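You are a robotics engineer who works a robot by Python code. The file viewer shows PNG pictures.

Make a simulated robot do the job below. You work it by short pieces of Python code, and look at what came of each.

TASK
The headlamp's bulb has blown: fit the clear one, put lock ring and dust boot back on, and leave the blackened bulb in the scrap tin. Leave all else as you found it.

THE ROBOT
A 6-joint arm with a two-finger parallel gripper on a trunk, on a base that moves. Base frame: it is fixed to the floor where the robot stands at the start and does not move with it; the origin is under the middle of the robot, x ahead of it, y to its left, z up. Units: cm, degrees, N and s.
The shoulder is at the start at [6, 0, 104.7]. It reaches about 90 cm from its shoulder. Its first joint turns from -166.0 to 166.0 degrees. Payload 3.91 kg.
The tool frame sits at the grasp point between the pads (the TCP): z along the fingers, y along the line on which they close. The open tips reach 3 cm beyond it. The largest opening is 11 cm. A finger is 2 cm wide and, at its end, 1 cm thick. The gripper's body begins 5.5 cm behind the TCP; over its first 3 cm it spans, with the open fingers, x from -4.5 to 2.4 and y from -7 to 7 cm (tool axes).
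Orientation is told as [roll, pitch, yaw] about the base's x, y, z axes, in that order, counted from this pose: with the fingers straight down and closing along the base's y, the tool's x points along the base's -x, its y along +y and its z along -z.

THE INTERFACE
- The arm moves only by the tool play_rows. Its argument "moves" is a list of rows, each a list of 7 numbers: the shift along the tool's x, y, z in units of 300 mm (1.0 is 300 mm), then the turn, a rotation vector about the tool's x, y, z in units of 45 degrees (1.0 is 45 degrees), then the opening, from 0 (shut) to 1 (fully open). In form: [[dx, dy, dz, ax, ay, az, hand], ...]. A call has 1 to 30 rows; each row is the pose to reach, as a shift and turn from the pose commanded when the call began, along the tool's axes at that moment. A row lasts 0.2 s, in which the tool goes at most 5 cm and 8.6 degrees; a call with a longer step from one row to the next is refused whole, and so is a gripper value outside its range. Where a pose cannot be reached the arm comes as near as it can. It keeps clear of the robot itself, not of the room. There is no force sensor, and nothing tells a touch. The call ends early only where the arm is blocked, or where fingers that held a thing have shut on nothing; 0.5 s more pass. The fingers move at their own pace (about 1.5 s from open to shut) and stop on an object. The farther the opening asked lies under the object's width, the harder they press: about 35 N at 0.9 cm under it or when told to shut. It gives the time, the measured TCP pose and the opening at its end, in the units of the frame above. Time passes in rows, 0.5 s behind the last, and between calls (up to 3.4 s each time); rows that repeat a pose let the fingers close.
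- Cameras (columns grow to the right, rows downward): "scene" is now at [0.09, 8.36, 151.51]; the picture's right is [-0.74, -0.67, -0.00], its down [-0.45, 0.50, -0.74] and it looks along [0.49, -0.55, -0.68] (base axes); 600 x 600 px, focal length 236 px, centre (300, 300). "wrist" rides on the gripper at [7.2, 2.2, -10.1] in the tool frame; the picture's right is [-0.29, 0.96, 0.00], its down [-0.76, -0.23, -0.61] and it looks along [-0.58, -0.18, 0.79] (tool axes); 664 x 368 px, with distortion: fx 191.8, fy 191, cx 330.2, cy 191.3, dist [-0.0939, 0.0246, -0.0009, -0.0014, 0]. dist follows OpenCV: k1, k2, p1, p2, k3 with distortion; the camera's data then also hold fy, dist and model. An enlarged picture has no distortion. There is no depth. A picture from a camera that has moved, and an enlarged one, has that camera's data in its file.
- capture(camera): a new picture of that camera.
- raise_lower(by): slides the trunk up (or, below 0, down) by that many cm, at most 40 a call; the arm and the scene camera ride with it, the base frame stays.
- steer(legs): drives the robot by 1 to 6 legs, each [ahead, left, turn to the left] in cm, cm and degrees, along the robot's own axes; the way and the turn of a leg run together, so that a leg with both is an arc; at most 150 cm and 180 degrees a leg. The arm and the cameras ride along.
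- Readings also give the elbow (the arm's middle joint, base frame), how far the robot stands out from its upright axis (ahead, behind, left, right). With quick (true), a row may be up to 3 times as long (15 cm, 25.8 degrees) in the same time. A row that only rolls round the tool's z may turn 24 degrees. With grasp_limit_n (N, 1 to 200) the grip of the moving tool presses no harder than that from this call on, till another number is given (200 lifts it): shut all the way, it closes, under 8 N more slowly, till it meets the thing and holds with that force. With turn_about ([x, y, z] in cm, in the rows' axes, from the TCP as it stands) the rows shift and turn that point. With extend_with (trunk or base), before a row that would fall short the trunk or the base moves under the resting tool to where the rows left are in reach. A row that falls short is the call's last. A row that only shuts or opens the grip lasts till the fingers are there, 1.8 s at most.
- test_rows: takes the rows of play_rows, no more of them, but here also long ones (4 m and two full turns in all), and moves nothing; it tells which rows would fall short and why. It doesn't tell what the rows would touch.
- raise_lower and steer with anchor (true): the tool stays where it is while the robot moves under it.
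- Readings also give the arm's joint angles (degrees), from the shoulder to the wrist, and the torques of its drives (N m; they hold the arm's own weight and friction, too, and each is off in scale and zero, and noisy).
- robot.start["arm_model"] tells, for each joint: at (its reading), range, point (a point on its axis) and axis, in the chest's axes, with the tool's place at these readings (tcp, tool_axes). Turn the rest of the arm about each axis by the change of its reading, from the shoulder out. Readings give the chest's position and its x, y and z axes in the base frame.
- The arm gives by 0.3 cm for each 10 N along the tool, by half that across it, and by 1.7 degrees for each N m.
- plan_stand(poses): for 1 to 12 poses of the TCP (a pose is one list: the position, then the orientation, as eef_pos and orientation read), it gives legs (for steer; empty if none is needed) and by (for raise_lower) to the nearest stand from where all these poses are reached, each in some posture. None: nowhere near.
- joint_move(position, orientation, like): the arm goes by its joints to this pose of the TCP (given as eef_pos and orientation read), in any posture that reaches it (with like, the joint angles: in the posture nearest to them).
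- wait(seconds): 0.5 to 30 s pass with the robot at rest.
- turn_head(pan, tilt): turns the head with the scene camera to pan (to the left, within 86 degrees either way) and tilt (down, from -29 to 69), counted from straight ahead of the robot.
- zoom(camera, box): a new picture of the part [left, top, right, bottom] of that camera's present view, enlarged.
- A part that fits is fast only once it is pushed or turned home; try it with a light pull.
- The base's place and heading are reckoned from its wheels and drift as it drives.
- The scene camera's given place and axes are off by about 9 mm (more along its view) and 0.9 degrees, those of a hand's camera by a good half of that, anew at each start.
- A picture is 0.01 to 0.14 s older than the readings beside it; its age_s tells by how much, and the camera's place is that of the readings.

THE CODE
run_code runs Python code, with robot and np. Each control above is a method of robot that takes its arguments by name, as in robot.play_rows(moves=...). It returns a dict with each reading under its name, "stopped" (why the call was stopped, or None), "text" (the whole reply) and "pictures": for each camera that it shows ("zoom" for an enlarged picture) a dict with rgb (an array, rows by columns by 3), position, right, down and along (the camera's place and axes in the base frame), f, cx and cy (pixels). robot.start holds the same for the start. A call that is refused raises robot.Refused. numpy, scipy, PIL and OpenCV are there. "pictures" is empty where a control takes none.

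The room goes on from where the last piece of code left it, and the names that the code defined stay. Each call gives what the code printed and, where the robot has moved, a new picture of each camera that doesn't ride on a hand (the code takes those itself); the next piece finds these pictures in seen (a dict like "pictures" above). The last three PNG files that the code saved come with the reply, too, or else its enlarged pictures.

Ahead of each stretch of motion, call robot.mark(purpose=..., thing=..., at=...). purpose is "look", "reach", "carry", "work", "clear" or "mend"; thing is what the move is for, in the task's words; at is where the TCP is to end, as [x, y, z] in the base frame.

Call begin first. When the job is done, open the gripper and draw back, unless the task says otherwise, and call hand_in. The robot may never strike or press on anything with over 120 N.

Request:
begin()

```text
The code runs in /workdir/runs/start0.
time: 0.0
eef_pos: [-12.82, -36.05, 111.54]
orientation: [0.0, 0.0, 0.0]
grip_width: 11.0
joint angles: [117.5, 17.2, 0.0, 81.7, 0.0, 81.0, -117.5]
joint torques: [-0.21, -11.75, -0.25, -7.32, 0.0, -0.04, -0.02]
elbow: [2.37, -6.97, 140.53]
trunk travel left (down, up): [-48.7, 10.3]
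robot x, y, heading: [-0.07, -0.12, -0.1]
stands out: [29.6, 29.6, 29.6, 43.1]
chest position: [-0.04, 0.0, 104.71]
chest axes: [[1.0, 0.0, 0.0007], [0.0, 1.0, 0.0003], [-0.0007, -0.0003, 1.0]]
head pan, tilt: [-48.0, 42.6]
at 0 s; pictures: scene
```

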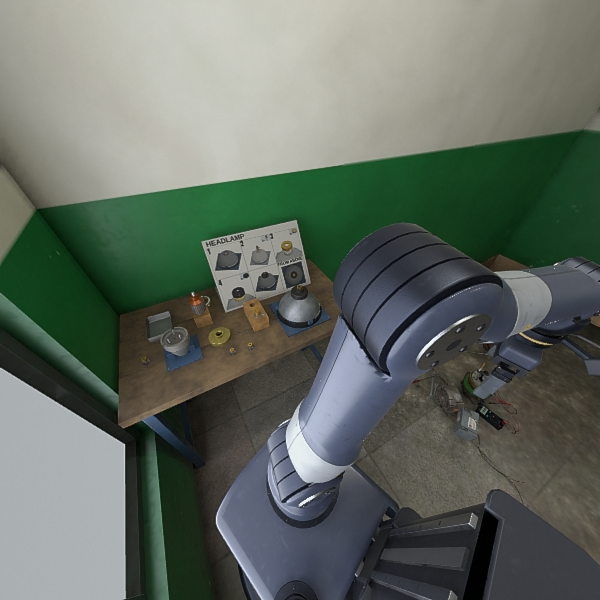

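```python
print(robot.start.keys())
print(robot.start['arm_model'])
p=robot.start['pictures']['scene']
print({k:v for k,v in p.items() if k!='rgb'})
z1=robot.zoom(camera='scene',box=[195,215,315,335])
z2=robot.zoom(camera='scene',box=[130,280,230,380])
z3=robot.zoom(camera='scene',box=[235,260,335,360])
```

```text
dict_keys(['stopped', 'text', 'time', 'eef_pos', 'orientation', 'grip_width', 'joint angles', 'joint torques', 'elbow', 'trunk travel left (down, up)', 'robot x, y, heading', 'stands out', 'chest position', 'chest axes', 'head pan, tilt', 'pictures', 'arm_model'])
{'at': [117.53, 17.24, 0.0, 81.71, 0.0, 81.04, -117.53], 'range': [[-164.0, 164.0], [-84.0, 118.0], [0.0, 0.0], [2.0, 152.0], [-164.0, 164.0], [-115.0, 115.0], [-172.0, 172.0]], 'point': [[6.06, 0.02, -16.55], [6.07, 0.03, 0.01], [4.58, -2.84, 10.44], [2.43, -6.99, 35.67], [-2.27, -15.99, 31.04], [-12.7, -36.01, 27.5], [-12.7, -36.01, 20.5]], 'axis': [[-0.0007, -0.0003, -1.0], [0.8868, -0.4621, -0.0005], [0.0, 0.0, 0.0], [0.8868, -0.4621, -0.0005], [-0.4566, -0.876, -0.1551], [0.8868, -0.4621, -0.0005], [-0.0007, -0.0003, -1.0]], 'slides': [False, False, False, False, False, False, False], 'tcp': [-12.71, -36.02, 7.0], 'tool_axes': [[-1.0, 0.0, 0.0007], [0.0, 1.0, -0.0003], [-0.0007, -0.0003, -1.0]]}
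{'position': array([9.0000e-02, 8.3600e+00, 1.5151e+02]), 'right': array([-7.431e-01, -6.692e-01, -7.000e-04]), 'down': array([-0.4528,  0.5035, -0.7358]), 'along': array([ 0.4928, -0.5465, -0.6771]), 'f': 235.6, 'cx': 300.0, 'cy': 300.0, 'age_s': 0.026}
at 0 s; pictures: 002_zoom.png, 003_zoom.png, 004_zoom.png
```

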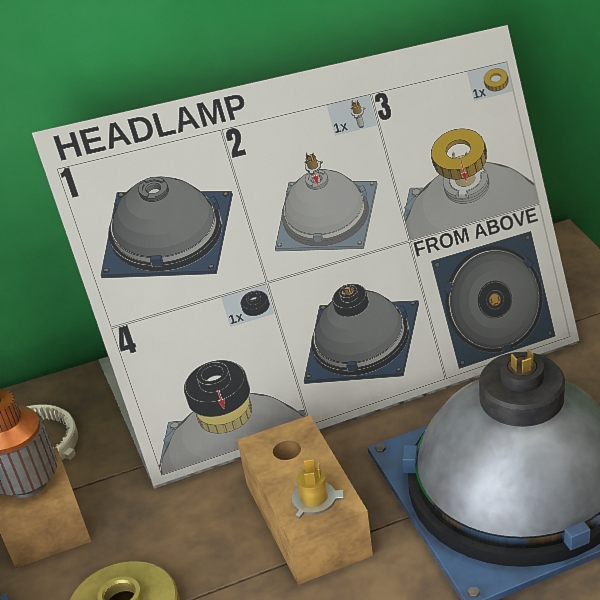

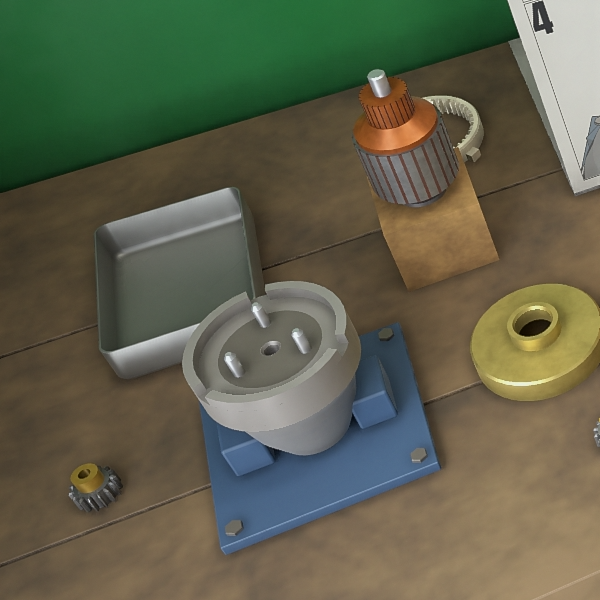

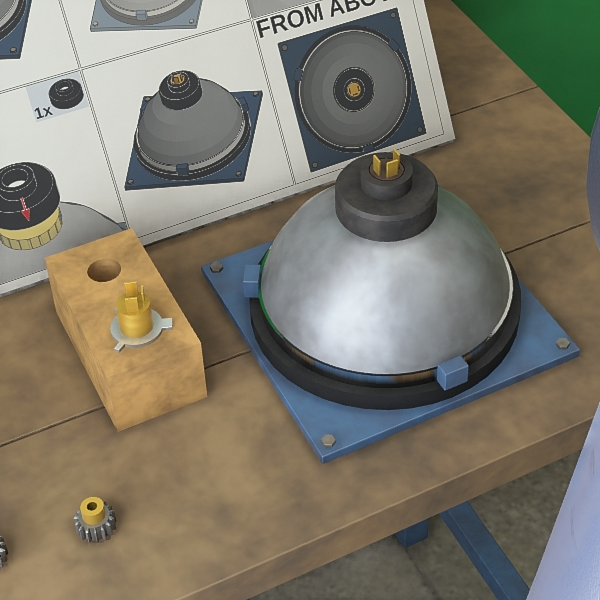

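```python
z1=robot.zoom(camera='scene',box=[268,225,308,265])
z2=robot.zoom(camera='scene',box=[240,230,280,270])
z3=robot.zoom(camera='scene',box=[205,238,245,278])
```

```text
at 0 s; pictures: 005_zoom.png, 006_zoom.png, 007_zoom.png
```

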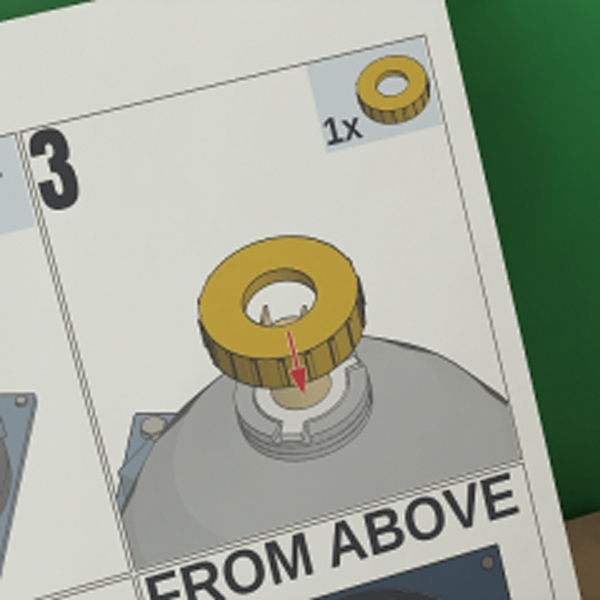

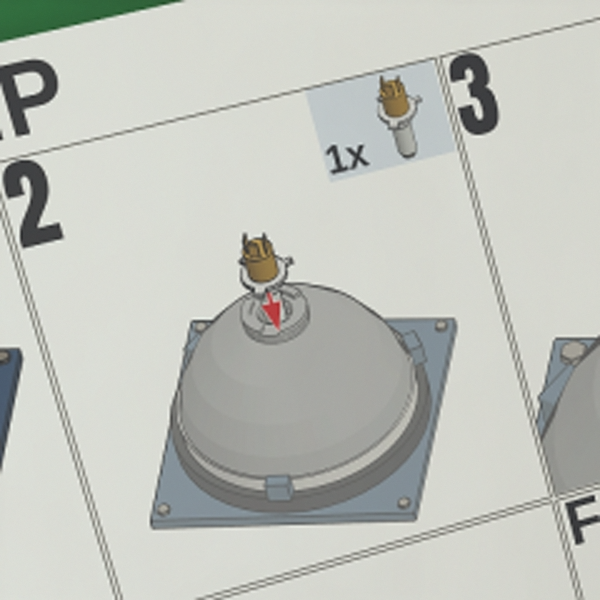

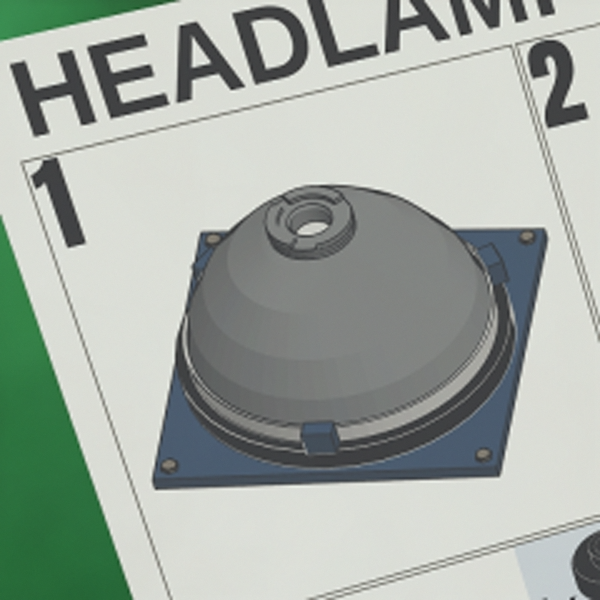

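```python
z1=robot.zoom(camera='scene',box=[218,273,258,313])
z2=robot.zoom(camera='scene',box=[238,293,278,333])
z3=robot.zoom(camera='scene',box=[280,275,320,315])
```

```text
at 0 s; pictures: 008_zoom.png, 009_zoom.png, 010_zoom.png
```

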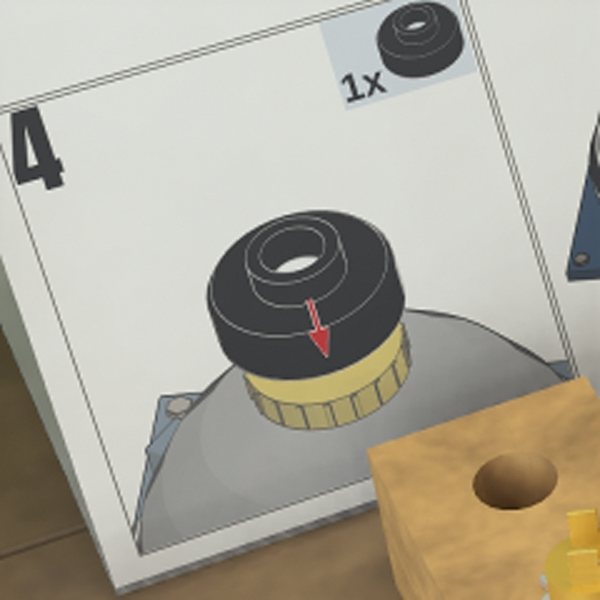

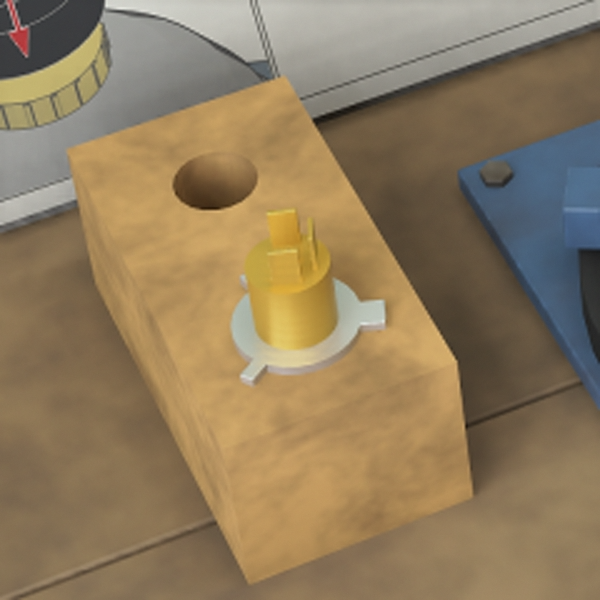

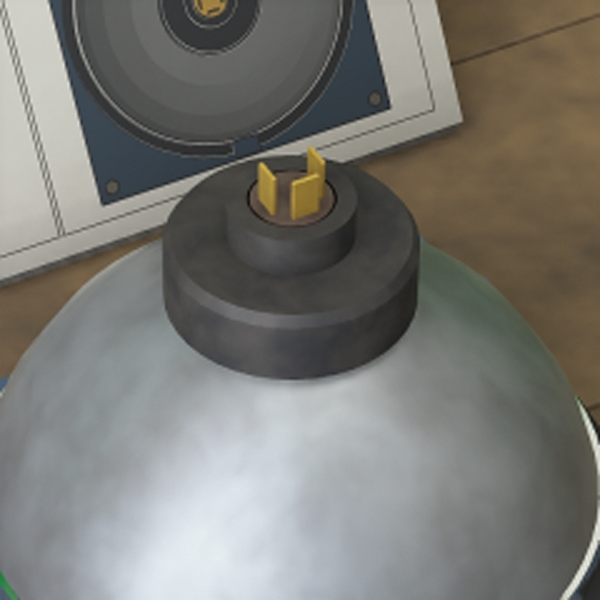

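```python
from PIL import Image
import cv2
from scipy.spatial.transform import Rotation as Rot
def ray(p,u,v):
    if 'dist' in p and p['dist'] is not None:
        K=np.array([[p['f'],0,p['cx']],[0,p.get('fy',p['f']),p['cy']],[0,0,1.]])
        xy=cv2.undistortPointsIter(np.array([[[u,v]]],float),K,np.array(p['dist'],float),None,None,(cv2.TERM_CRITERIA_COUNT|cv2.TERM_CRITERIA_EPS,100,1e-9))[0,0]
        x,y=xy
    else:
        x=(u-p['cx'])/p['f'];y=(v-p['cy'])/p.get('fy',p['f'])
    d=np.array(p['along'])+x*np.array(p['right'])+y*np.array(p['down'])
    return np.array(p['position'],float),d/np.linalg.norm(d)
def hit(p,u,v,z):
    o,d=ray(p,u,v); return o+d*(z-o[2])/d[2]
def proj(p,P):
    q=np.array(P,float)-np.array(p['position'])
    x=q@np.array(p['right']);y=q@np.array(p['down']);w=q@np.array(p['along'])
    x/=w;y/=w
    if 'dist' in p and p['dist'] is not None:
        k1,k2,p1,p2,k3=p['dist'];r2=x*x+y*y;s=1+k1*r2+k2*r2**2+k3*r2**3
        x,y=x*s+2*p1*x*y+p2*(r2+2*x*x),y*s+p1*(r2+2*y*y)+2*p2*x*y
    return np.array([p['cx']+p['f']*x,p['cy']+p.get('fy',p['f'])*y])
p0=robot.start['pictures']['scene']
for z in (70,75,80,85):
    print(z,[hit(p0,*uv,z).round(1).tolist() for uv in [(119,424),(120,316),(310,260),(330,331),(289,336),(331,318),(269,304)]])
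print('floor',hit(p0,199,467,0),hit(p0,470,425,0),hit(p0,445,395,0))
w=robot.capture(camera='wrist')
print(w['pictures']['wrist'].keys())
Image.fromarray(w['pictures']['wrist']['rgb']).save('w.png')
z=robot.zoom(camera='scene',box=[80,200,380,500])
Image.fromarray(z['pictures']['zoom']['rgb']).save('a.png')
z=robot.zoom(camera='scene',box=[360,240,600,480])
Image.fromarray(z['pictures']['zoom']['rgb']).save('b.png')
print({k:v for k,v in z['pictures']['zoom'].items() if k!='rgb'})
```

```text
70 [[63.3, 26.2, 70.0], [115.6, 8.2, 70.0], [79.5, -89.1, 70.0], [35.7, -51.2, 70.0], [47.4, -36.9, 70.0], [40.1, -57.9, 70.0], [69.0, -44.8, 70.0]]
75 [[59.5, 25.1, 75.0], [108.5, 8.3, 75.0], [74.7, -83.1, 75.0], [33.6, -47.5, 75.0], [44.5, -34.1, 75.0], [37.7, -53.8, 75.0], [64.8, -41.6, 75.0]]
80 [[55.6, 24.0, 80.0], [101.4, 8.3, 80.0], [69.8, -77.2, 80.0], [31.4, -43.9, 80.0], [41.6, -31.3, 80.0], [35.2, -49.8, 80.0], [60.5, -38.3, 80.0]]
85 [[51.7, 22.9, 85.0], [94.4, 8.3, 85.0], [64.9, -71.2, 85.0], [29.2, -40.2, 85.0], [38.7, -28.6, 85.0], [32.8, -45.7, 85.0], [56.3, -35.0, 85.0]]
floor [62.09253687 20.65879545  0.        ] [-40.14706823 -99.773645     0.        ] [ -22.79012478 -109.10861754    0.        ]
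dict_keys(['position', 'right', 'down', 'along', 'f', 'cx', 'cy', 'fy', 'dist', 'model', 'age_s', 'rgb'])
{'position': array([9.0000e-02, 8.3600e+00, 1.5151e+02]), 'right': array([-7.431e-01, -6.692e-01, -7.000e-04]), 'down': array([-0.4528,  0.5035, -0.7358]), 'along': array([ 0.4928, -0.5465, -0.6771]), 'f': 588.9, 'cx': -150.0, 'cy': 150.0, 'age_s': 0.026}
at 0 s; pictures: w.png, a.png, b.png
```

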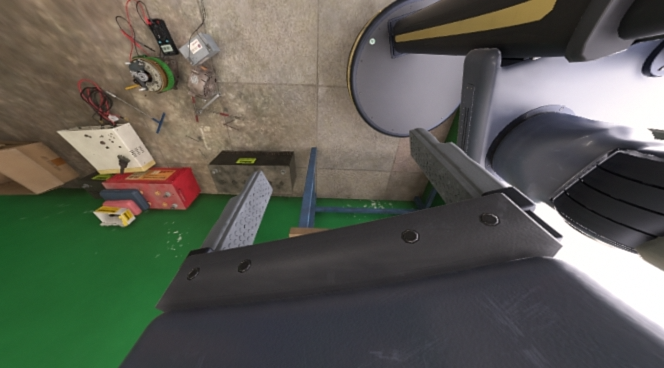

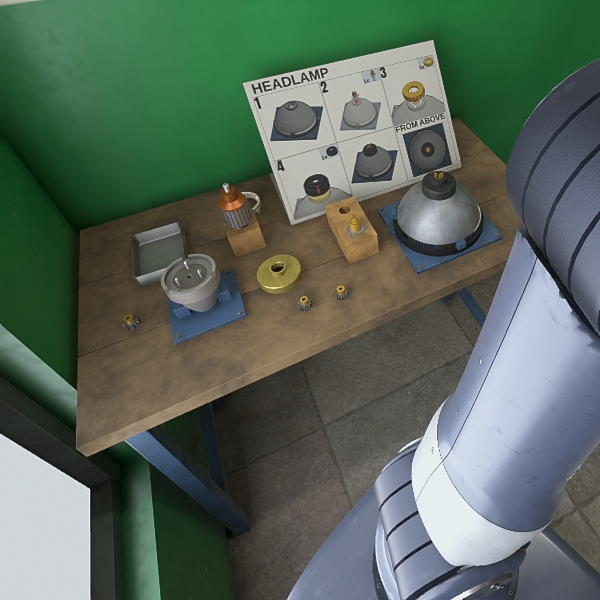

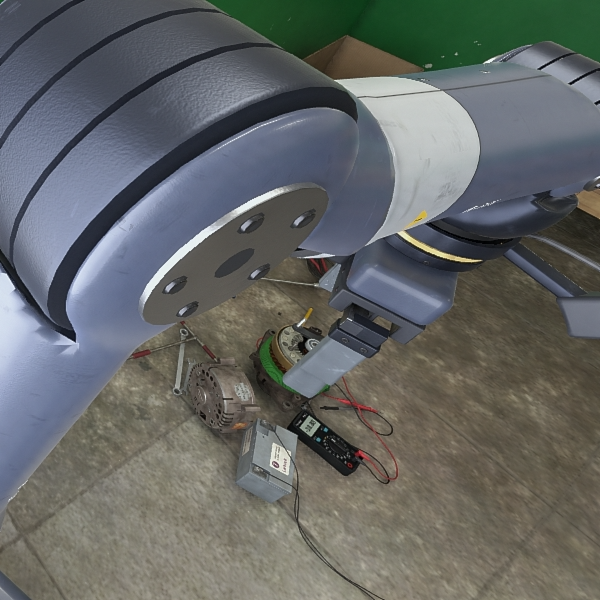

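```python
def zm(cam,box,name=None):
    z=robot.zoom(camera=cam,box=[int(round(b)) for b in box])['pictures']['zoom']
    if name: Image.fromarray(z['rgb']).save(name)
    return z
za=zm('wrist',[270,190,350,270],'a.png');print(za['rgb'].shape,{k:v for k,v in za.items() if k!='rgb'})
zb=zm('scene',[100,380,220,500],'b.png')
zc=zm('scene',[270,290,350,370],'c.png')
```

```text
(370, 664, 3) {'position': array([-20.08, -33.92, 121.88]), 'right': array([2.895e-01, 9.572e-01, 4.000e-04]), 'down': array([ 0.7588, -0.2298,  0.6094]), 'along': array([ 0.5834, -0.1762, -0.7928]), 'f': 862.3, 'cx': 425.0, 'cy': 6.0, 'age_s': 0.021}
at 0 s; pictures: a.png, b.png, c.png
```

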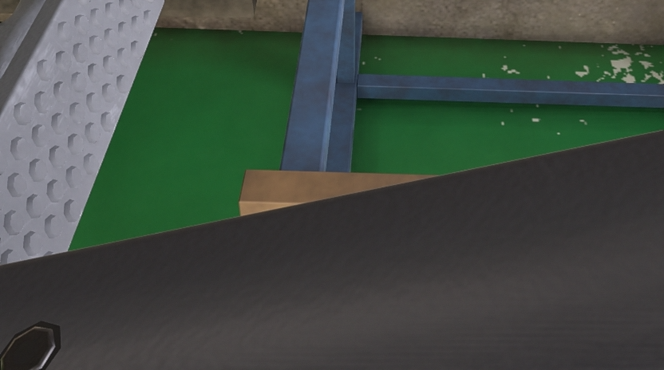

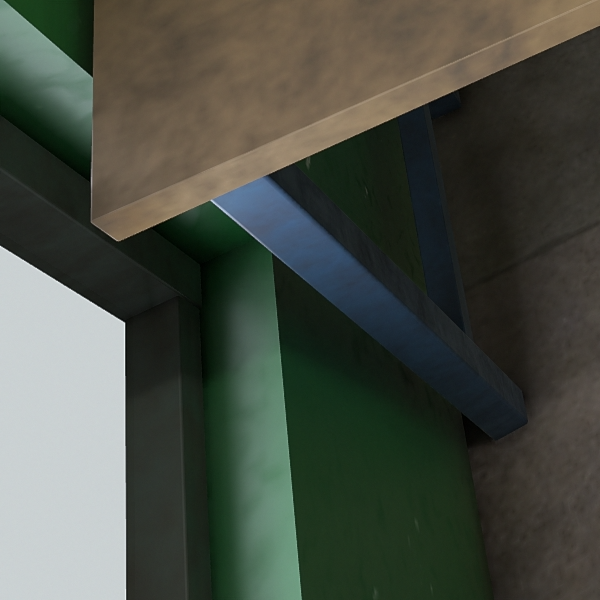

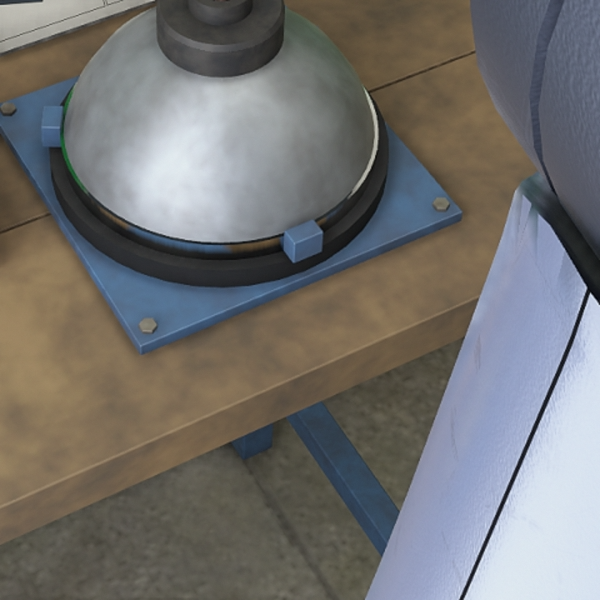

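```python
for z in (70,72,74,76,78,80,82,84):
    A=hit(zb,91,220,z);B=hit(zc,470,299,z);C=hit(za,239,201,z)
    d=(B-A)/np.linalg.norm(B-A);n=np.array([-d[1],d[0],0])
    print(z,A.round(1),B.round(1),C.round(1),'dist',round(A@n,2),round(C@n,2),np.degrees(np.arctan2(n[1],n[0])))
```

```text
70 [63.5 26.4 70. ] [ 35.2 -52.5  70. ] [ 34.8 -68.3  70. ] dist 50.9 55.79 -19.719967695818244
72 [62.  25.9 72. ] [ 34.4 -51.   72. ] [ 32.7 -67.   72. ] dist 49.59 53.35 -19.719967695818237
74 [60.4 25.5 74. ] [ 33.5 -49.5  74. ] [ 30.5 -65.7  74. ] dist 48.27 50.91 -19.719967695818248
76 [58.9 25.  76. ] [ 32.7 -48.   76. ] [ 28.4 -64.4  76. ] dist 46.95 48.47 -19.719967695818237
78 [57.3 24.6 78. ] [ 31.8 -46.5  78. ] [ 26.3 -63.   78. ] dist 45.64 46.04 -19.71996769581824
80 [55.7 24.2 80. ] [ 30.9 -45.   80. ] [ 24.2 -61.7  80. ] dist 44.32 43.6 -19.719967695818248
82 [54.2 23.7 82. ] [ 30.1 -43.6  82. ] [ 22.1 -60.4  82. ] dist 43.01 41.16 -19.719967695818244
84 [52.6 23.3 84. ] [ 29.2 -42.1  84. ] [ 20.  -59.1  84. ] dist 41.69 38.72 -19.719967695818244
at 0 s; pictures: none, as the robot has not moved
```

```python
TZ=78.7
th=np.radians(-19.7);nb=np.array([np.cos(th),np.sin(th),0]);lb=np.array([-np.sin(th),np.cos(th),0])
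def bf(P): return np.array([P@nb,P@lb,P[2]]).round(1)
zt=zm('scene',[130,280,230,380]);zl=zm('scene',[235,260,335,360]);zo=zm('scene',[80,200,380,500])
for nme,p,uv,h in [('tin rim FL',zt,(102,351),3),('tin rim BL',zt,(95,229),3),('tin rim BR',zt,(238,186),3),('tin base FL',zt,(122,378),0),
 ('gear plate FL',zt,(224,553),0),('gear plate FR',zt,(440,468),0),('gear plate BR',zt,(399,322),0.5),('gear top',zt,(271,348),10),
 ('arm block FL',zt,(410,289),0),('arm block FR',zt,(498,259),0),('armature top',zt,(377,77),17),('yellow disc',zt,(535,335),2),
 ('lamp plate FL',zl,(324,461),0),('lamp plate FR',zl,(580,354),0),('lamp plate BL',zl,(202,266),.5),('boot top',zl,(386,168),13),
 ('block FL',zl,(119,431),0),('block FR',zl,(207,396),0),('block top FR',zl,(201,342),6),('block top BL',zl,(46,258),6),('bulb',zl,(136,325),6),('gear1',zl,(95,525),0),
 ('card BL',zo,(293,225),0),('card BR',zo,(463,168),0),('card TL',zo,(244,83),27),('card TR',zo,(433,40),27),('table back L',zo,(80,230),0),('table back R',zo,(459,118),0),('table FL',zo,(77,448),0)]:
    P=hit(p,*uv,TZ+h);print(nme,P.round(1),bf(P))
import os
for f in os.listdir('.'): print(f,end=' ')
```

```text
tin rim FL [79.1  5.8 81.7] [72.5 32.1 81.7]
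tin rim BL [90.   1.7 81.7] [84.1 31.9 81.7]
tin rim BR [86.8 -6.6 81.7] [83.9 23.  81.7]
tin base FL [79.3  5.7 78.7] [72.7 32.1 78.7]
gear plate FL [62.4  7.1 78.7] [56.4 27.7 78.7]
gear plate FR [58.3 -4.2 78.7] [56.3 15.7 78.7]
gear plate BR [69.9 -8.3 79.2] [68.6 15.7 79.2]
gear top [64.3 -0.4 88.7] [60.7 21.3 88.7]
arm block FL [ 72.4 -10.4  78.7] [71.7 14.6 78.7]
arm block FR [ 70.3 -15.9  78.7] [71.6  8.7 78.7]
armature top [ 72.1 -13.6  95.7] [72.5 11.5 95.7]
yellow disc [ 61.  -13.2  80.7] [61.9  8.1 80.7]
lamp plate FL [ 42.1 -31.8  78.7] [ 50.3 -15.7  78.7]
lamp plate FR [ 35.3 -50.5  78.7] [ 50.3 -35.7  78.7]
lamp plate BL [ 61.2 -38.6  79.2] [ 70.6 -15.7  79.2]
boot top [ 48.5 -45.   91.7] [ 60.8 -26.   91.7]
block FL [ 53.9 -24.5  78.7] [59.  -4.9 78.7]
block FR [ 51.9 -30.5  78.7] [ 59.1 -11.2  78.7]
block top FR [ 51.3 -30.1  84.7] [ 58.4 -11.1  84.7]
block top BL [ 65.1 -28.4  84.7] [70.9 -4.8 84.7]
bulb [ 55.6 -28.3  84.7] [61.9 -7.9 84.7]
gear1 [ 49.2 -18.6  78.7] [52.6 -0.9 78.7]
card BL [ 71.3 -23.3  78.7] [75.   2.1 78.7]
card BR [ 56.7 -62.8  78.7] [ 74.5 -40.1  78.7]
card TL [ 84.9 -28.1 105.7] [ 89.4   2.2 105.7]
card TR [ 70.6 -67.5 105.7] [ 89.2 -39.8 105.7]
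table back L [103.9   8.   78.7] [95.1 42.6 78.7]
table back R [ 71.9 -79.3  78.7] [ 94.4 -50.4  78.7]
table FL [56.7 24.4 78.7] [45.2 42.1 78.7]
now.json .link .new a.png .mark c.png w.png .shown printed.txt pics b.png
at 0 s; pictures: 017_zoom.png, 018_zoom.png, 019_zoom.png
```

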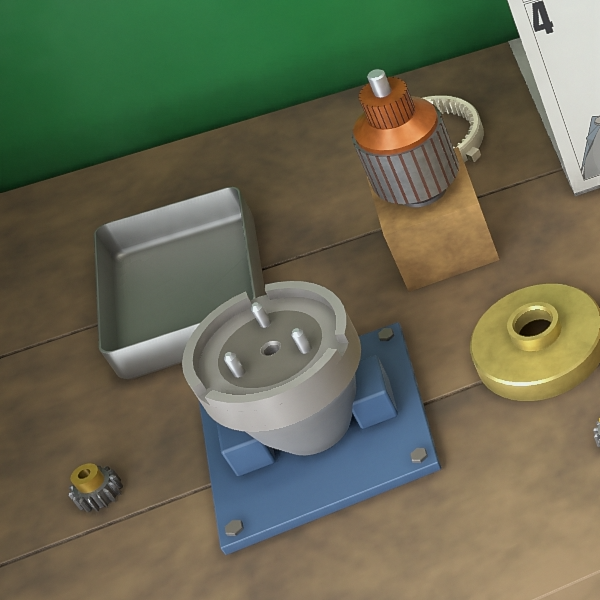

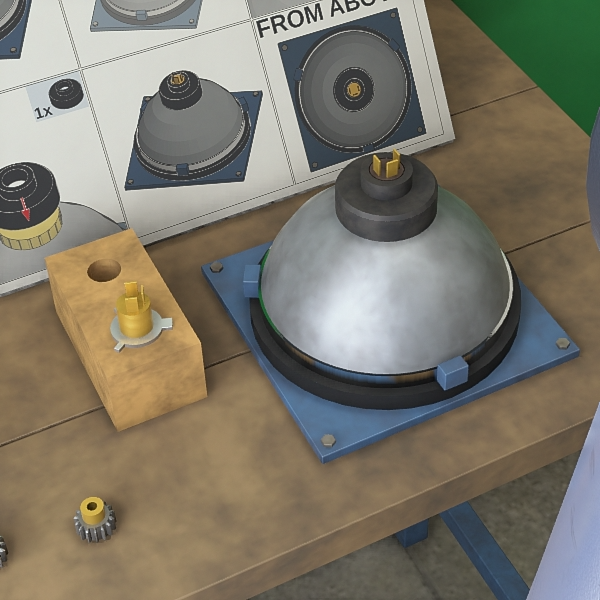

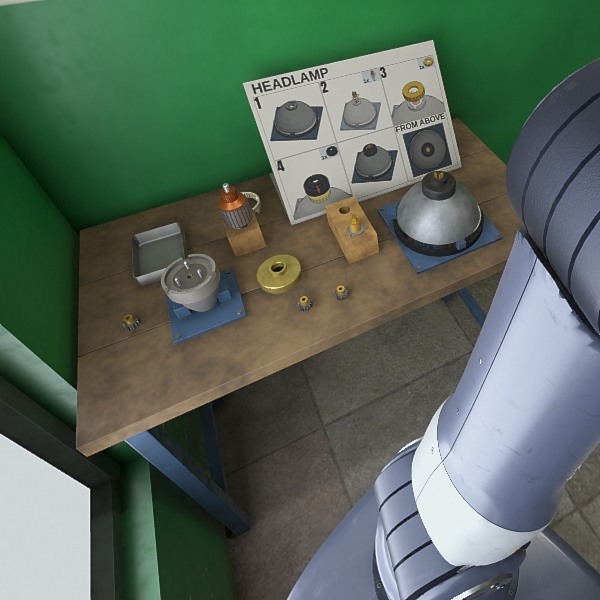

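```python
def wb(n,l,z): return nb*n+lb*l+np.array([0,0,z])
print('wall foot',bf(hit(zb,468,445,0)),bf(hit(zb,487,598,0)))
tgt=wb(13,3,0)[:2];t=np.radians(-50)
c,s=np.cos(-t/2),np.sin(-t/2)
leg=np.array([[c,-s],[s,c]])@tgt/(np.sin(t/2)/(t/2));print(tgt,leg)
c,s=np.cos(t),np.sin(t)
e=np.array([[c,-s],[s,c]])@np.array([-12.8,-36.05])+tgt
robot.mark(purpose='reach',thing='dust boot of the headlamp',at=[float(e[0]),float(e[1]),111.5])
r=robot.steer(legs=[[float(leg[0]),float(leg[1]),-50]])
print(r['text'])
r=robot.turn_head(pan=12,tilt=50)
print(r['text'])
```

```text
wall foot [51.9 43.1  0. ] [38.  43.7  0. ]
[13.25040286 -1.55782673] [13.07836616  4.32389294]
time: 2.5
eef_pos: [-23.3, -13.42, 111.66]
orientation: [0.0, -0.1, -52.3]
grip_width: 11.0
joint angles: [117.5, 17.3, 0.0, 81.7, 0.1, 81.1, -117.5]
joint torques: [-0.34, -11.95, -0.27, -7.32, -0.01, -0.06, -0.03]
elbow: [9.02, -7.81, 140.36]
trunk travel left (down, up): [-48.7, 10.3]
robot x, y, heading: [13.35, -1.65, -52.3]
stands out: [29.6, 29.6, 29.6, 43.1]
chest position: [13.1, -1.55, 104.76]
chest axes: [[0.6115, -0.7912, 0.0004], [0.7912, 0.6115, 0.0001], [-0.0003, 0.0002, 1.0]]
head pan, tilt: [-48.0, 42.6]
time: 4.2
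eef_pos: [-23.33, -13.41, 111.65]
orientation: [0.0, -0.1, -52.3]
grip_width: 11.0
joint angles: [117.5, 17.3, 0.0, 81.6, 0.0, 81.1, -117.5]
joint torques: [-0.2, -11.84, -0.32, -7.34, 0.02, -0.04, -0.04]
elbow: [9.02, -7.81, 140.36]
trunk travel left (down, up): [-48.7, 10.3]
robot x, y, heading: [13.35, -1.65, -52.3]
stands out: [29.6, 29.6, 29.6, 43.1]
chest position: [13.07, -1.53, 104.76]
chest axes: [[0.6116, -0.7912, 0.0006], [0.7912, 0.6116, 0.0002], [-0.0006, 0.0004, 1.0]]
head pan, tilt: [12.0, 50.0]
at 4 s; pictures: scene
```

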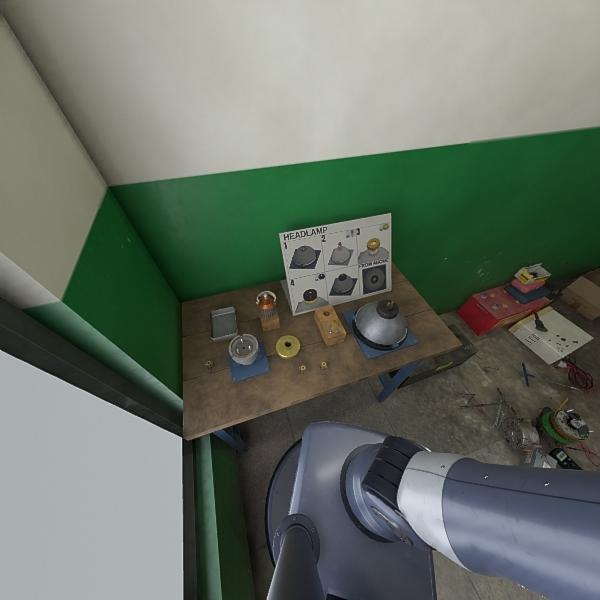

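```python
p1=seen['scene'];print({k:v for k,v in p1.items() if k!='rgb'})
sl=zm('scene',[335,280,435,380],'a.png')
sb=zm('scene',[362,285,412,335],'b.png')
st=zm('scene',[195,285,295,385],'c.png')
```

```text
{'position': array([ 27.88,   7.08, 150.36]), 'right': array([-6.461e-01, -7.633e-01, -1.000e-04]), 'down': array([-0.5845,  0.4948, -0.643 ]), 'along': array([ 0.4908, -0.4154, -0.7659]), 'f': 235.6, 'cx': 300.0, 'cy': 300.0, 'age_s': 0.031}
at 4 s; pictures: a.png, b.png, c.png
```

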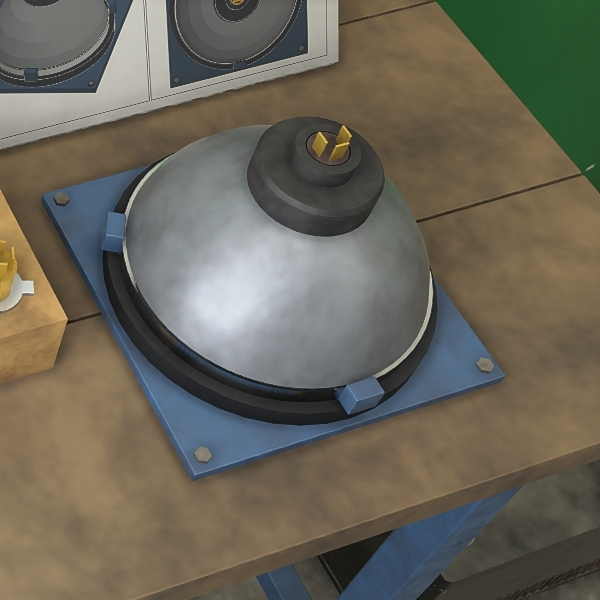

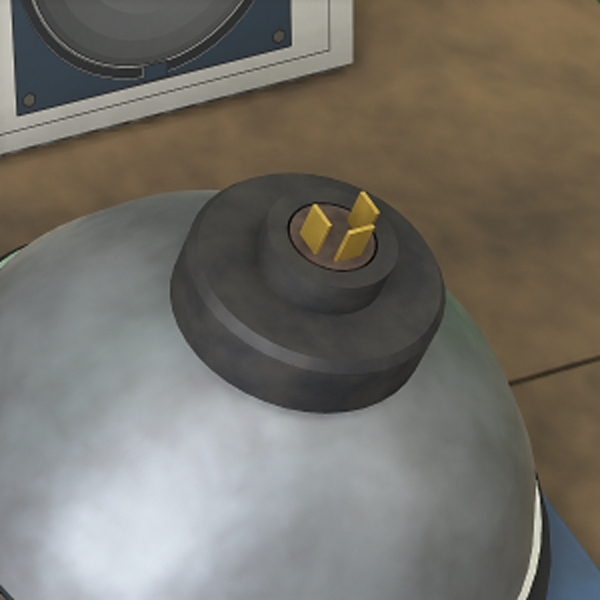

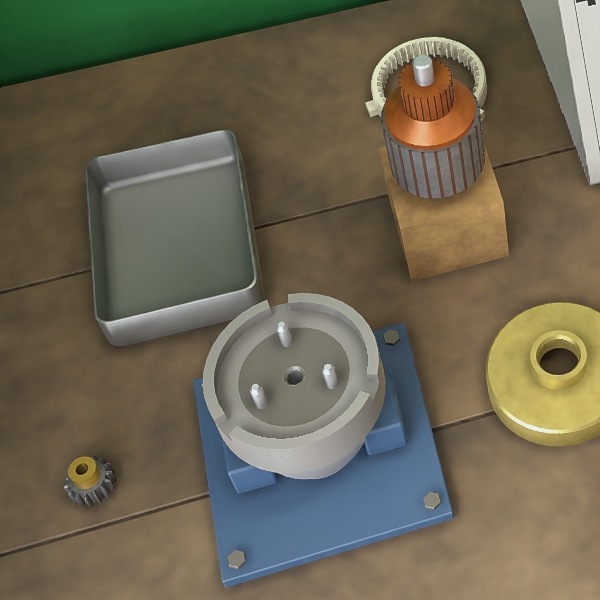

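```python
def tri(obs):
    A=np.zeros((3,3));b=np.zeros(3);rs=[]
    for p,uv in obs:
        o,d=ray(p,*uv);M=np.eye(3)-np.outer(d,d);A+=M;b+=M@o;rs.append((o,M))
    P=np.linalg.solve(A,b)
    return P,[round(float(np.linalg.norm(M@(P-o))),2) for o,M in rs]
for nme,obs in [('bolt FL',[(zl,(328.5,440)),(sl,(203,453))]),('bolt FR',[(zl,(562,343)),(sl,(485,364))]),('bolt BL',[(zl,(217,267)),(sl,(62,198))]),
  ('bulb top',[(zl,(386,170)),(sl,(328.5,148))]),('gear c',[(zt,(271,348)),(st,(294,375))]),('arm top',[(zt,(376,75)),(st,(423,62))]),
  ('gbolt FL',[(zt,(234,527)),(st,(236,558))]),('gbolt FR',[(zt,(419,455)),(st,(432,500))]),('tin FL rim',[(zt,(103,350)),(st,(100,319))]),('tin BR rim',[(zt,(236,187)),(st,(231,131))]),('block top FR',[(zl,(201,342)),(sl,(67,320))])]:
    P,e=tri(obs);print(nme,P.round(2),bf(P),e)
```

```text
bolt FL [ 39.64 -30.09  84.6 ] [ 47.5 -15.   84.6] [0.21, 0.21]
bolt FR [ 33.17 -44.61  86.06] [ 46.3 -30.8  86.1] [0.02, 0.02]
bolt BL [ 54.38 -34.96  86.55] [ 63.  -14.6  86.5] [0.46, 0.46]
bulb top [ 43.57 -39.66  97.8 ] [ 54.4 -22.6  97.8] [0.2, 0.2]
gear c [63.4  -1.11 89.77] [60.1 20.3 89.8] [0.88, 0.88]
arm top [ 67.77 -13.06  99.62] [68.2 10.5 99.6] [0.9, 0.9]
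gbolt FL [61.66  5.18 81.03] [56.3 25.7 81. ] [0.85, 0.85]
gbolt FR [57.24 -3.97 82.3 ] [55.2 15.6 82.3] [0.72, 0.72]
tin FL rim [76.01  4.59 84.58] [70.  29.9 84.6] [1.22, 1.22]
tin BR rim [80.21 -6.55 87.37] [77.7 20.9 87.4] [1.24, 1.24]
block top FR [ 47.89 -27.85  89.29] [ 54.5 -10.1  89.3] [0.31, 0.31]
at 4 s; pictures: none, as the robot has not moved
```

```python
se=zm('scene',[160,400,220,460],'a.png');sf=zm('scene',[420,310,480,370],'b.png')
for z in (79.5,):
  for nme,obs in [('bolt FL',[(zl,(328.5,440)),(sl,(203,453))]),('bolt FR',[(zl,(562,343)),(sl,(485,364))]),('bolt BL',[(zl,(217,267)),(sl,(62,198))]),('gbolt FL',[(zt,(234,527)),(st,(236,558))]),('gbolt FR',[(zt,(419,455)),(st,(432,500))]),('gbolt BR',[(zt,(386,333)),(st,(392,337))])]:
    print(nme,[bf(hit(p,*uv,z)) for p,uv in obs],hit(obs[1][0],*obs[1][1],z).round(2))
```

```text
bolt FL [array([ 51.1, -16.5,  79.5]), array([ 49.4, -17.6,  79.5])] [ 40.57 -33.23  79.5 ]
bolt FR [array([ 51.2, -34.7,  79.5]), array([ 48.6, -35.6,  79.5])] [ 33.72 -49.91  79.5 ]
bolt BL [array([ 69.7, -16.5,  79.5]), array([ 67.6, -18.5,  79.5])] [ 57.43 -40.22  79.5 ]
gbolt FL [array([57.2, 26.8, 79.5]), array([57.3, 25.1, 79.5])] [62.44  4.27 79.5 ]
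gbolt FR [array([57.2, 16.5, 79.5]), array([56.8, 14.8, 79.5])] [58.52 -5.19 79.5 ]
gbolt BR [array([67.8, 16.6, 79.5]), array([67.1, 14.4, 79.5])] [68.02 -9.09 79.5 ]
at 4 s; pictures: a.png, b.png
```

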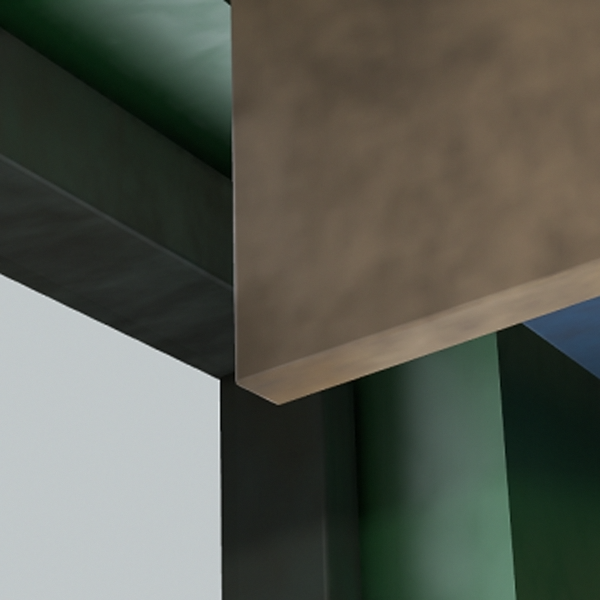

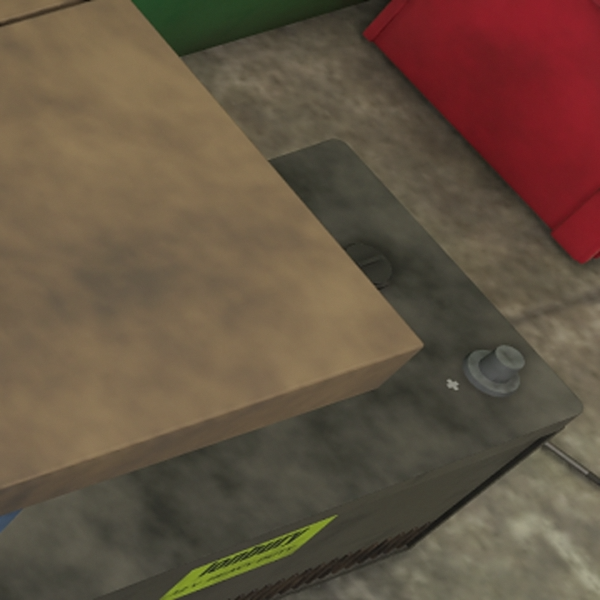

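```python
A=hit(se,237,384,TZ);B=hit(sf,423,346,TZ);d=(A-B)/np.linalg.norm(A-B);th=np.arctan2(d[1],d[0])-np.pi/2
nb=np.array([np.cos(th),np.sin(th),0]);lb=np.array([-np.sin(th),np.cos(th),0]);print(np.degrees(th),bf(A),bf(B))
R0=np.diag([-1.,1,-1])
def RM(o): return Rot.from_euler('xyz',o,degrees=True).as_matrix()@R0
def OR(R): return Rot.from_matrix(R@R0).as_euler('xyz',degrees=True)
def brief(r):
    print('t',r['time'],'pos',r['eef_pos'],'ori',r['orientation'],'grip',r['grip_width'],'stopped',r['stopped']);print('  q',r['joint angles'],'tau',r['joint torques'],'chest',r['chest position'])
for z in (91,92,93,94): print(z,hit(sl,328.5,148,z))
robot.mark(purpose='reach',thing='dust boot',at=[45.6,-45.1,108])
try:
    r=robot.joint_move(position=[45.6,-45.1,108],orientation=[0,0,-22],like=[0,35,0,65,0,80,-30]);print(r['text'])
    w=robot.capture(camera='wrist');w1=w['pictures']['wrist'];Image.fromarray(w1['rgb']).save('w.png')
except robot.Refused as e: print(e)
```

```text
-22.258353452019062 [44.2 42.8 78.7] [ 44.2 -48.2  78.7]
91 [ 45.64796672 -46.00740335  91.        ]
92 [ 45.34864114 -45.11307377  92.        ]
93 [ 45.04931555 -44.2187442   93.        ]
94 [ 44.74998997 -43.32441463  94.        ]
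time: 9.2
eef_pos: [45.57, -45.2, 107.89]
orientation: [0.1, 0.0, -22.1]
grip_width: 11.0
joint angles: [1.1, 30.4, 0.0, 70.1, 0.1, 79.5, -31.4]
joint torques: [-0.1, -15.95, -0.29, -7.22, 0.06, -0.06, -0.03]
elbow: [26.25, -18.93, 137.63]
trunk travel left (down, up): [-48.7, 10.3]
robot x, y, heading: [13.35, -1.65, -52.3]
stands out: [59.3, 29.6, 29.6, 29.6]
chest position: [13.19, -1.53, 104.68]
chest axes: [[0.6116, -0.7911, -0.0008], [0.7911, 0.6116, -0.0004], [0.0008, -0.0004, 1.0]]
head pan, tilt: [12.1, 50.0]
at 9 s; pictures: scene, w.png
```

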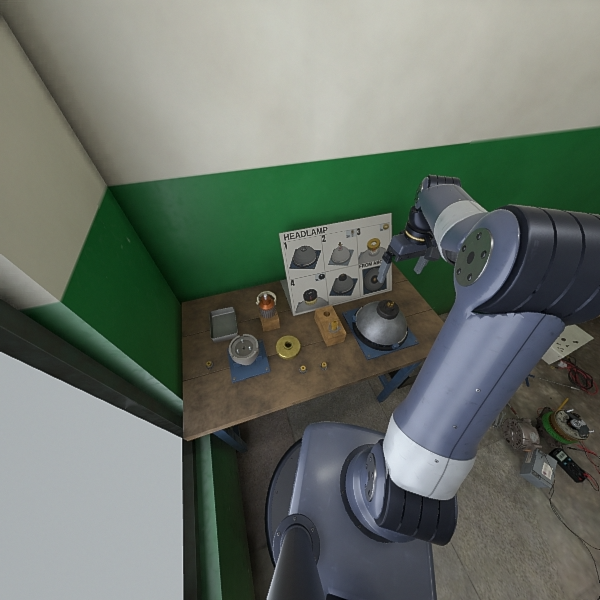

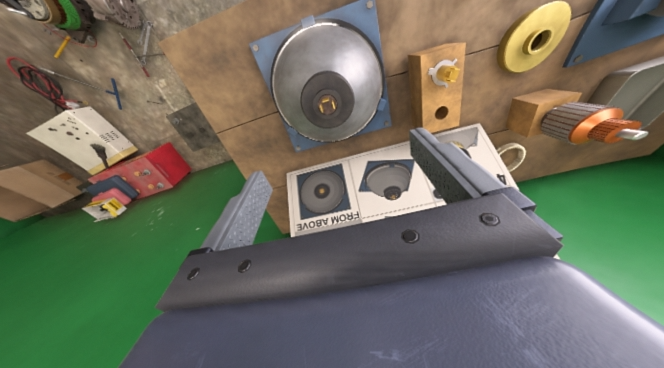

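```python
r1=r
wa1=zm('wrist',[272,70,382,131],'a.png');print({k:v for k,v in wa1.items() if k!='rgb'})
wb1=zm('wrist',[392,45,502,106],'b.png')
wc1=zm('wrist',[180,0,470,161],'c.png')
```

```text
{'position': array([ 39.75, -40.47, 118.1 ]), 'right': array([0.6291, 0.7773, 0.0016]), 'down': array([ 0.6176, -0.5011,  0.6063]), 'along': array([ 0.4721, -0.3805, -0.7952]), 'f': 1077.0, 'cx': 349.8, 'cy': 712.9, 'age_s': 0.045}
at 9 s; pictures: a.png, b.png, c.png
```

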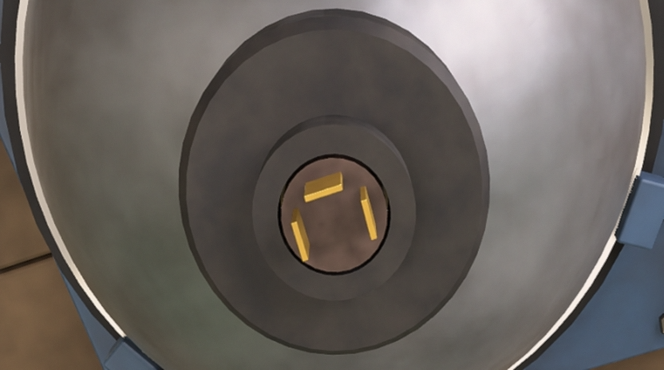

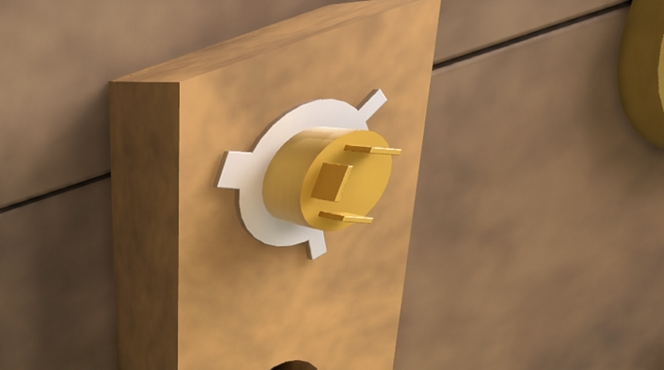

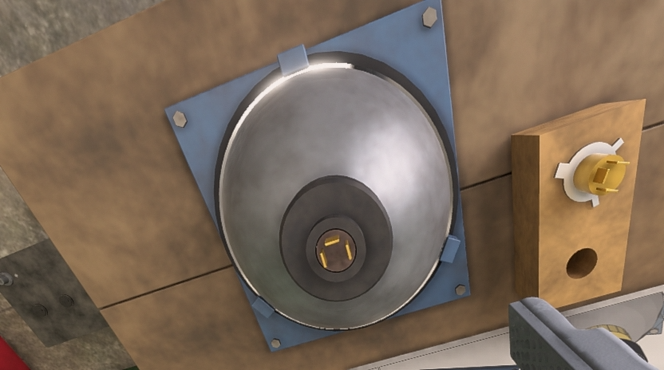

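```python
for nme,obs in [('bolt FL',[(wc1,(430,16.5)),(sl,(203,453))]),('bolt FR',[(wc1,(180,119)),(sl,(485,364))]),('bolt BL',[(wc1,(460,290)),(sl,(62,198))]),
  ('bulb top',[(wa1,(334.5,215)),(sb,(333,236.5))]),('corner',[(wc1,(0,76)),(sf,(423,346))])]:
    P,e=tri(obs);print(nme,P.round(2),bf(P),e)
def toolcam(p,r):
    R=RM(r['orientation']);t=np.array(r['eef_pos'])
    q=dict(p);q['position']=R.T@(np.array(p['position'])-t)
    for k in('right','down','along'): q[k]=R.T@np.array(p[k])
    return q
tc=toolcam(w1,r1);print({k:np.round(tc[k],4) for k in('position','right','down','along')})
for y in(-5.5,5.5):
    print([proj(tc,[x,y,3]).round(1) for x in(-1,0,1)])
fa1=zm('wrist',[190,160,300,221],'a.png');fb1=zm('wrist',[385,115,495,176],'b.png')
for f_,y in((fa1,-5.5),(fb1,5.5)):
    print([proj(toolcam(f_,r1),[x,y,3]).round(1) for x in(-1,0,1)])
sg1=zm('scene',[365,215,445,295],'c.png')
```

```text
bolt FL [ 39.46 -32.1   81.77] [ 48.7 -14.8  81.8] [0.73, 0.73]
bolt FR [ 32.76 -48.46  82.07] [ 48.7 -32.4  82.1] [0.91, 0.91]
bolt BL [ 56.35 -39.2   80.82] [ 67.  -14.9  80.8] [0.49, 0.49]
bulb top [ 44.42 -44.09  93.16] [ 57.8 -24.   93.2] [0.56, 0.56]
corner [ 23.28 -56.07  83.8 ] [ 42.8 -43.1  83.8] [0.39, 0.39]
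{'position': array([  7.1719,   2.2107, -10.2062]), 'right': array([-2.904e-01,  9.569e-01,  1.000e-04]), 'down': array([-0.7608, -0.2309, -0.6067]), 'along': array([-0.5806, -0.1763,  0.7949])}
[array([272.8, 191.1]), array([267.4, 182.1]), array([261.6, 172.5])]
[array([401.2, 158.5]), array([400.1, 147.1]), array([398.9, 134.8])]
[array([506.9, 188.2]), array([475.2, 136.3]), array([441.1,  80.5])]
[array([ 91.3, 269.1]), array([ 86. , 205.6]), array([ 80.3, 136.6])]
at 9 s; pictures: a.png, b.png, c.png
```

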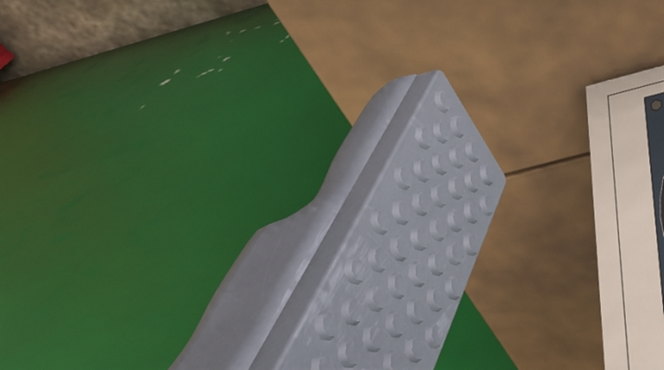

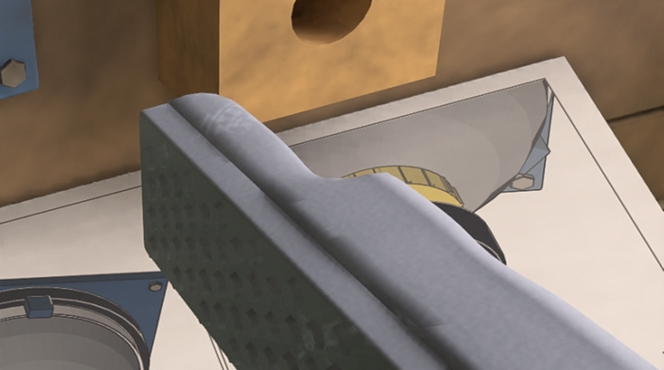

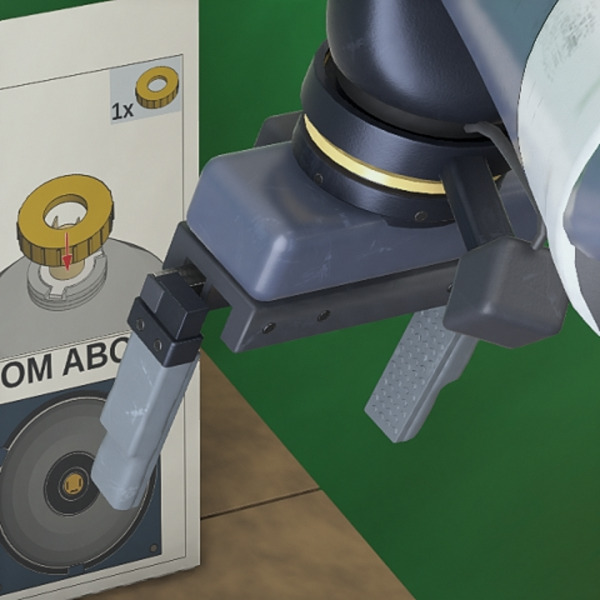

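```python
import time
t0=time.time()
z=robot.zoom(camera='wrist',box=[272,70,382,131]);print(z.keys(),time.time()-t0);print(z['text'])
print({k:v for k,v in w1.items() if k!='rgb'})
print(w['text'])
tc0=toolcam(za,robot.start);print({k:np.round(tc0[k],4) for k in('position','right','down','along')})
```

```text
dict_keys(['stopped', 'text', '5.62 times; it has an f, cx and cy of its own', 'pictures']) 0.5363824367523193
5.62 times; it has an f, cx and cy of its own
{'position': array([ 39.75, -40.47, 118.1 ]), 'right': array([0.6291, 0.7773, 0.0016]), 'down': array([ 0.6176, -0.5011,  0.6063]), 'along': array([ 0.4721, -0.3805, -0.7952]), 'f': 191.8, 'cx': 330.2, 'cy': 191.3, 'fy': 191.0, 'dist': array([-0.0939,  0.0246, -0.0009, -0.0014,  0.    ]), 'model': 'radial', 'age_s': 0.045}
taken
{'position': array([  7.26,   2.13, -10.34]), 'right': array([-2.895e-01,  9.572e-01, -4.000e-04]), 'down': array([-0.7588, -0.2298, -0.6094]), 'along': array([-0.5834, -0.1762,  0.7928])}
at 9 s; pictures: 037_zoom.png
```

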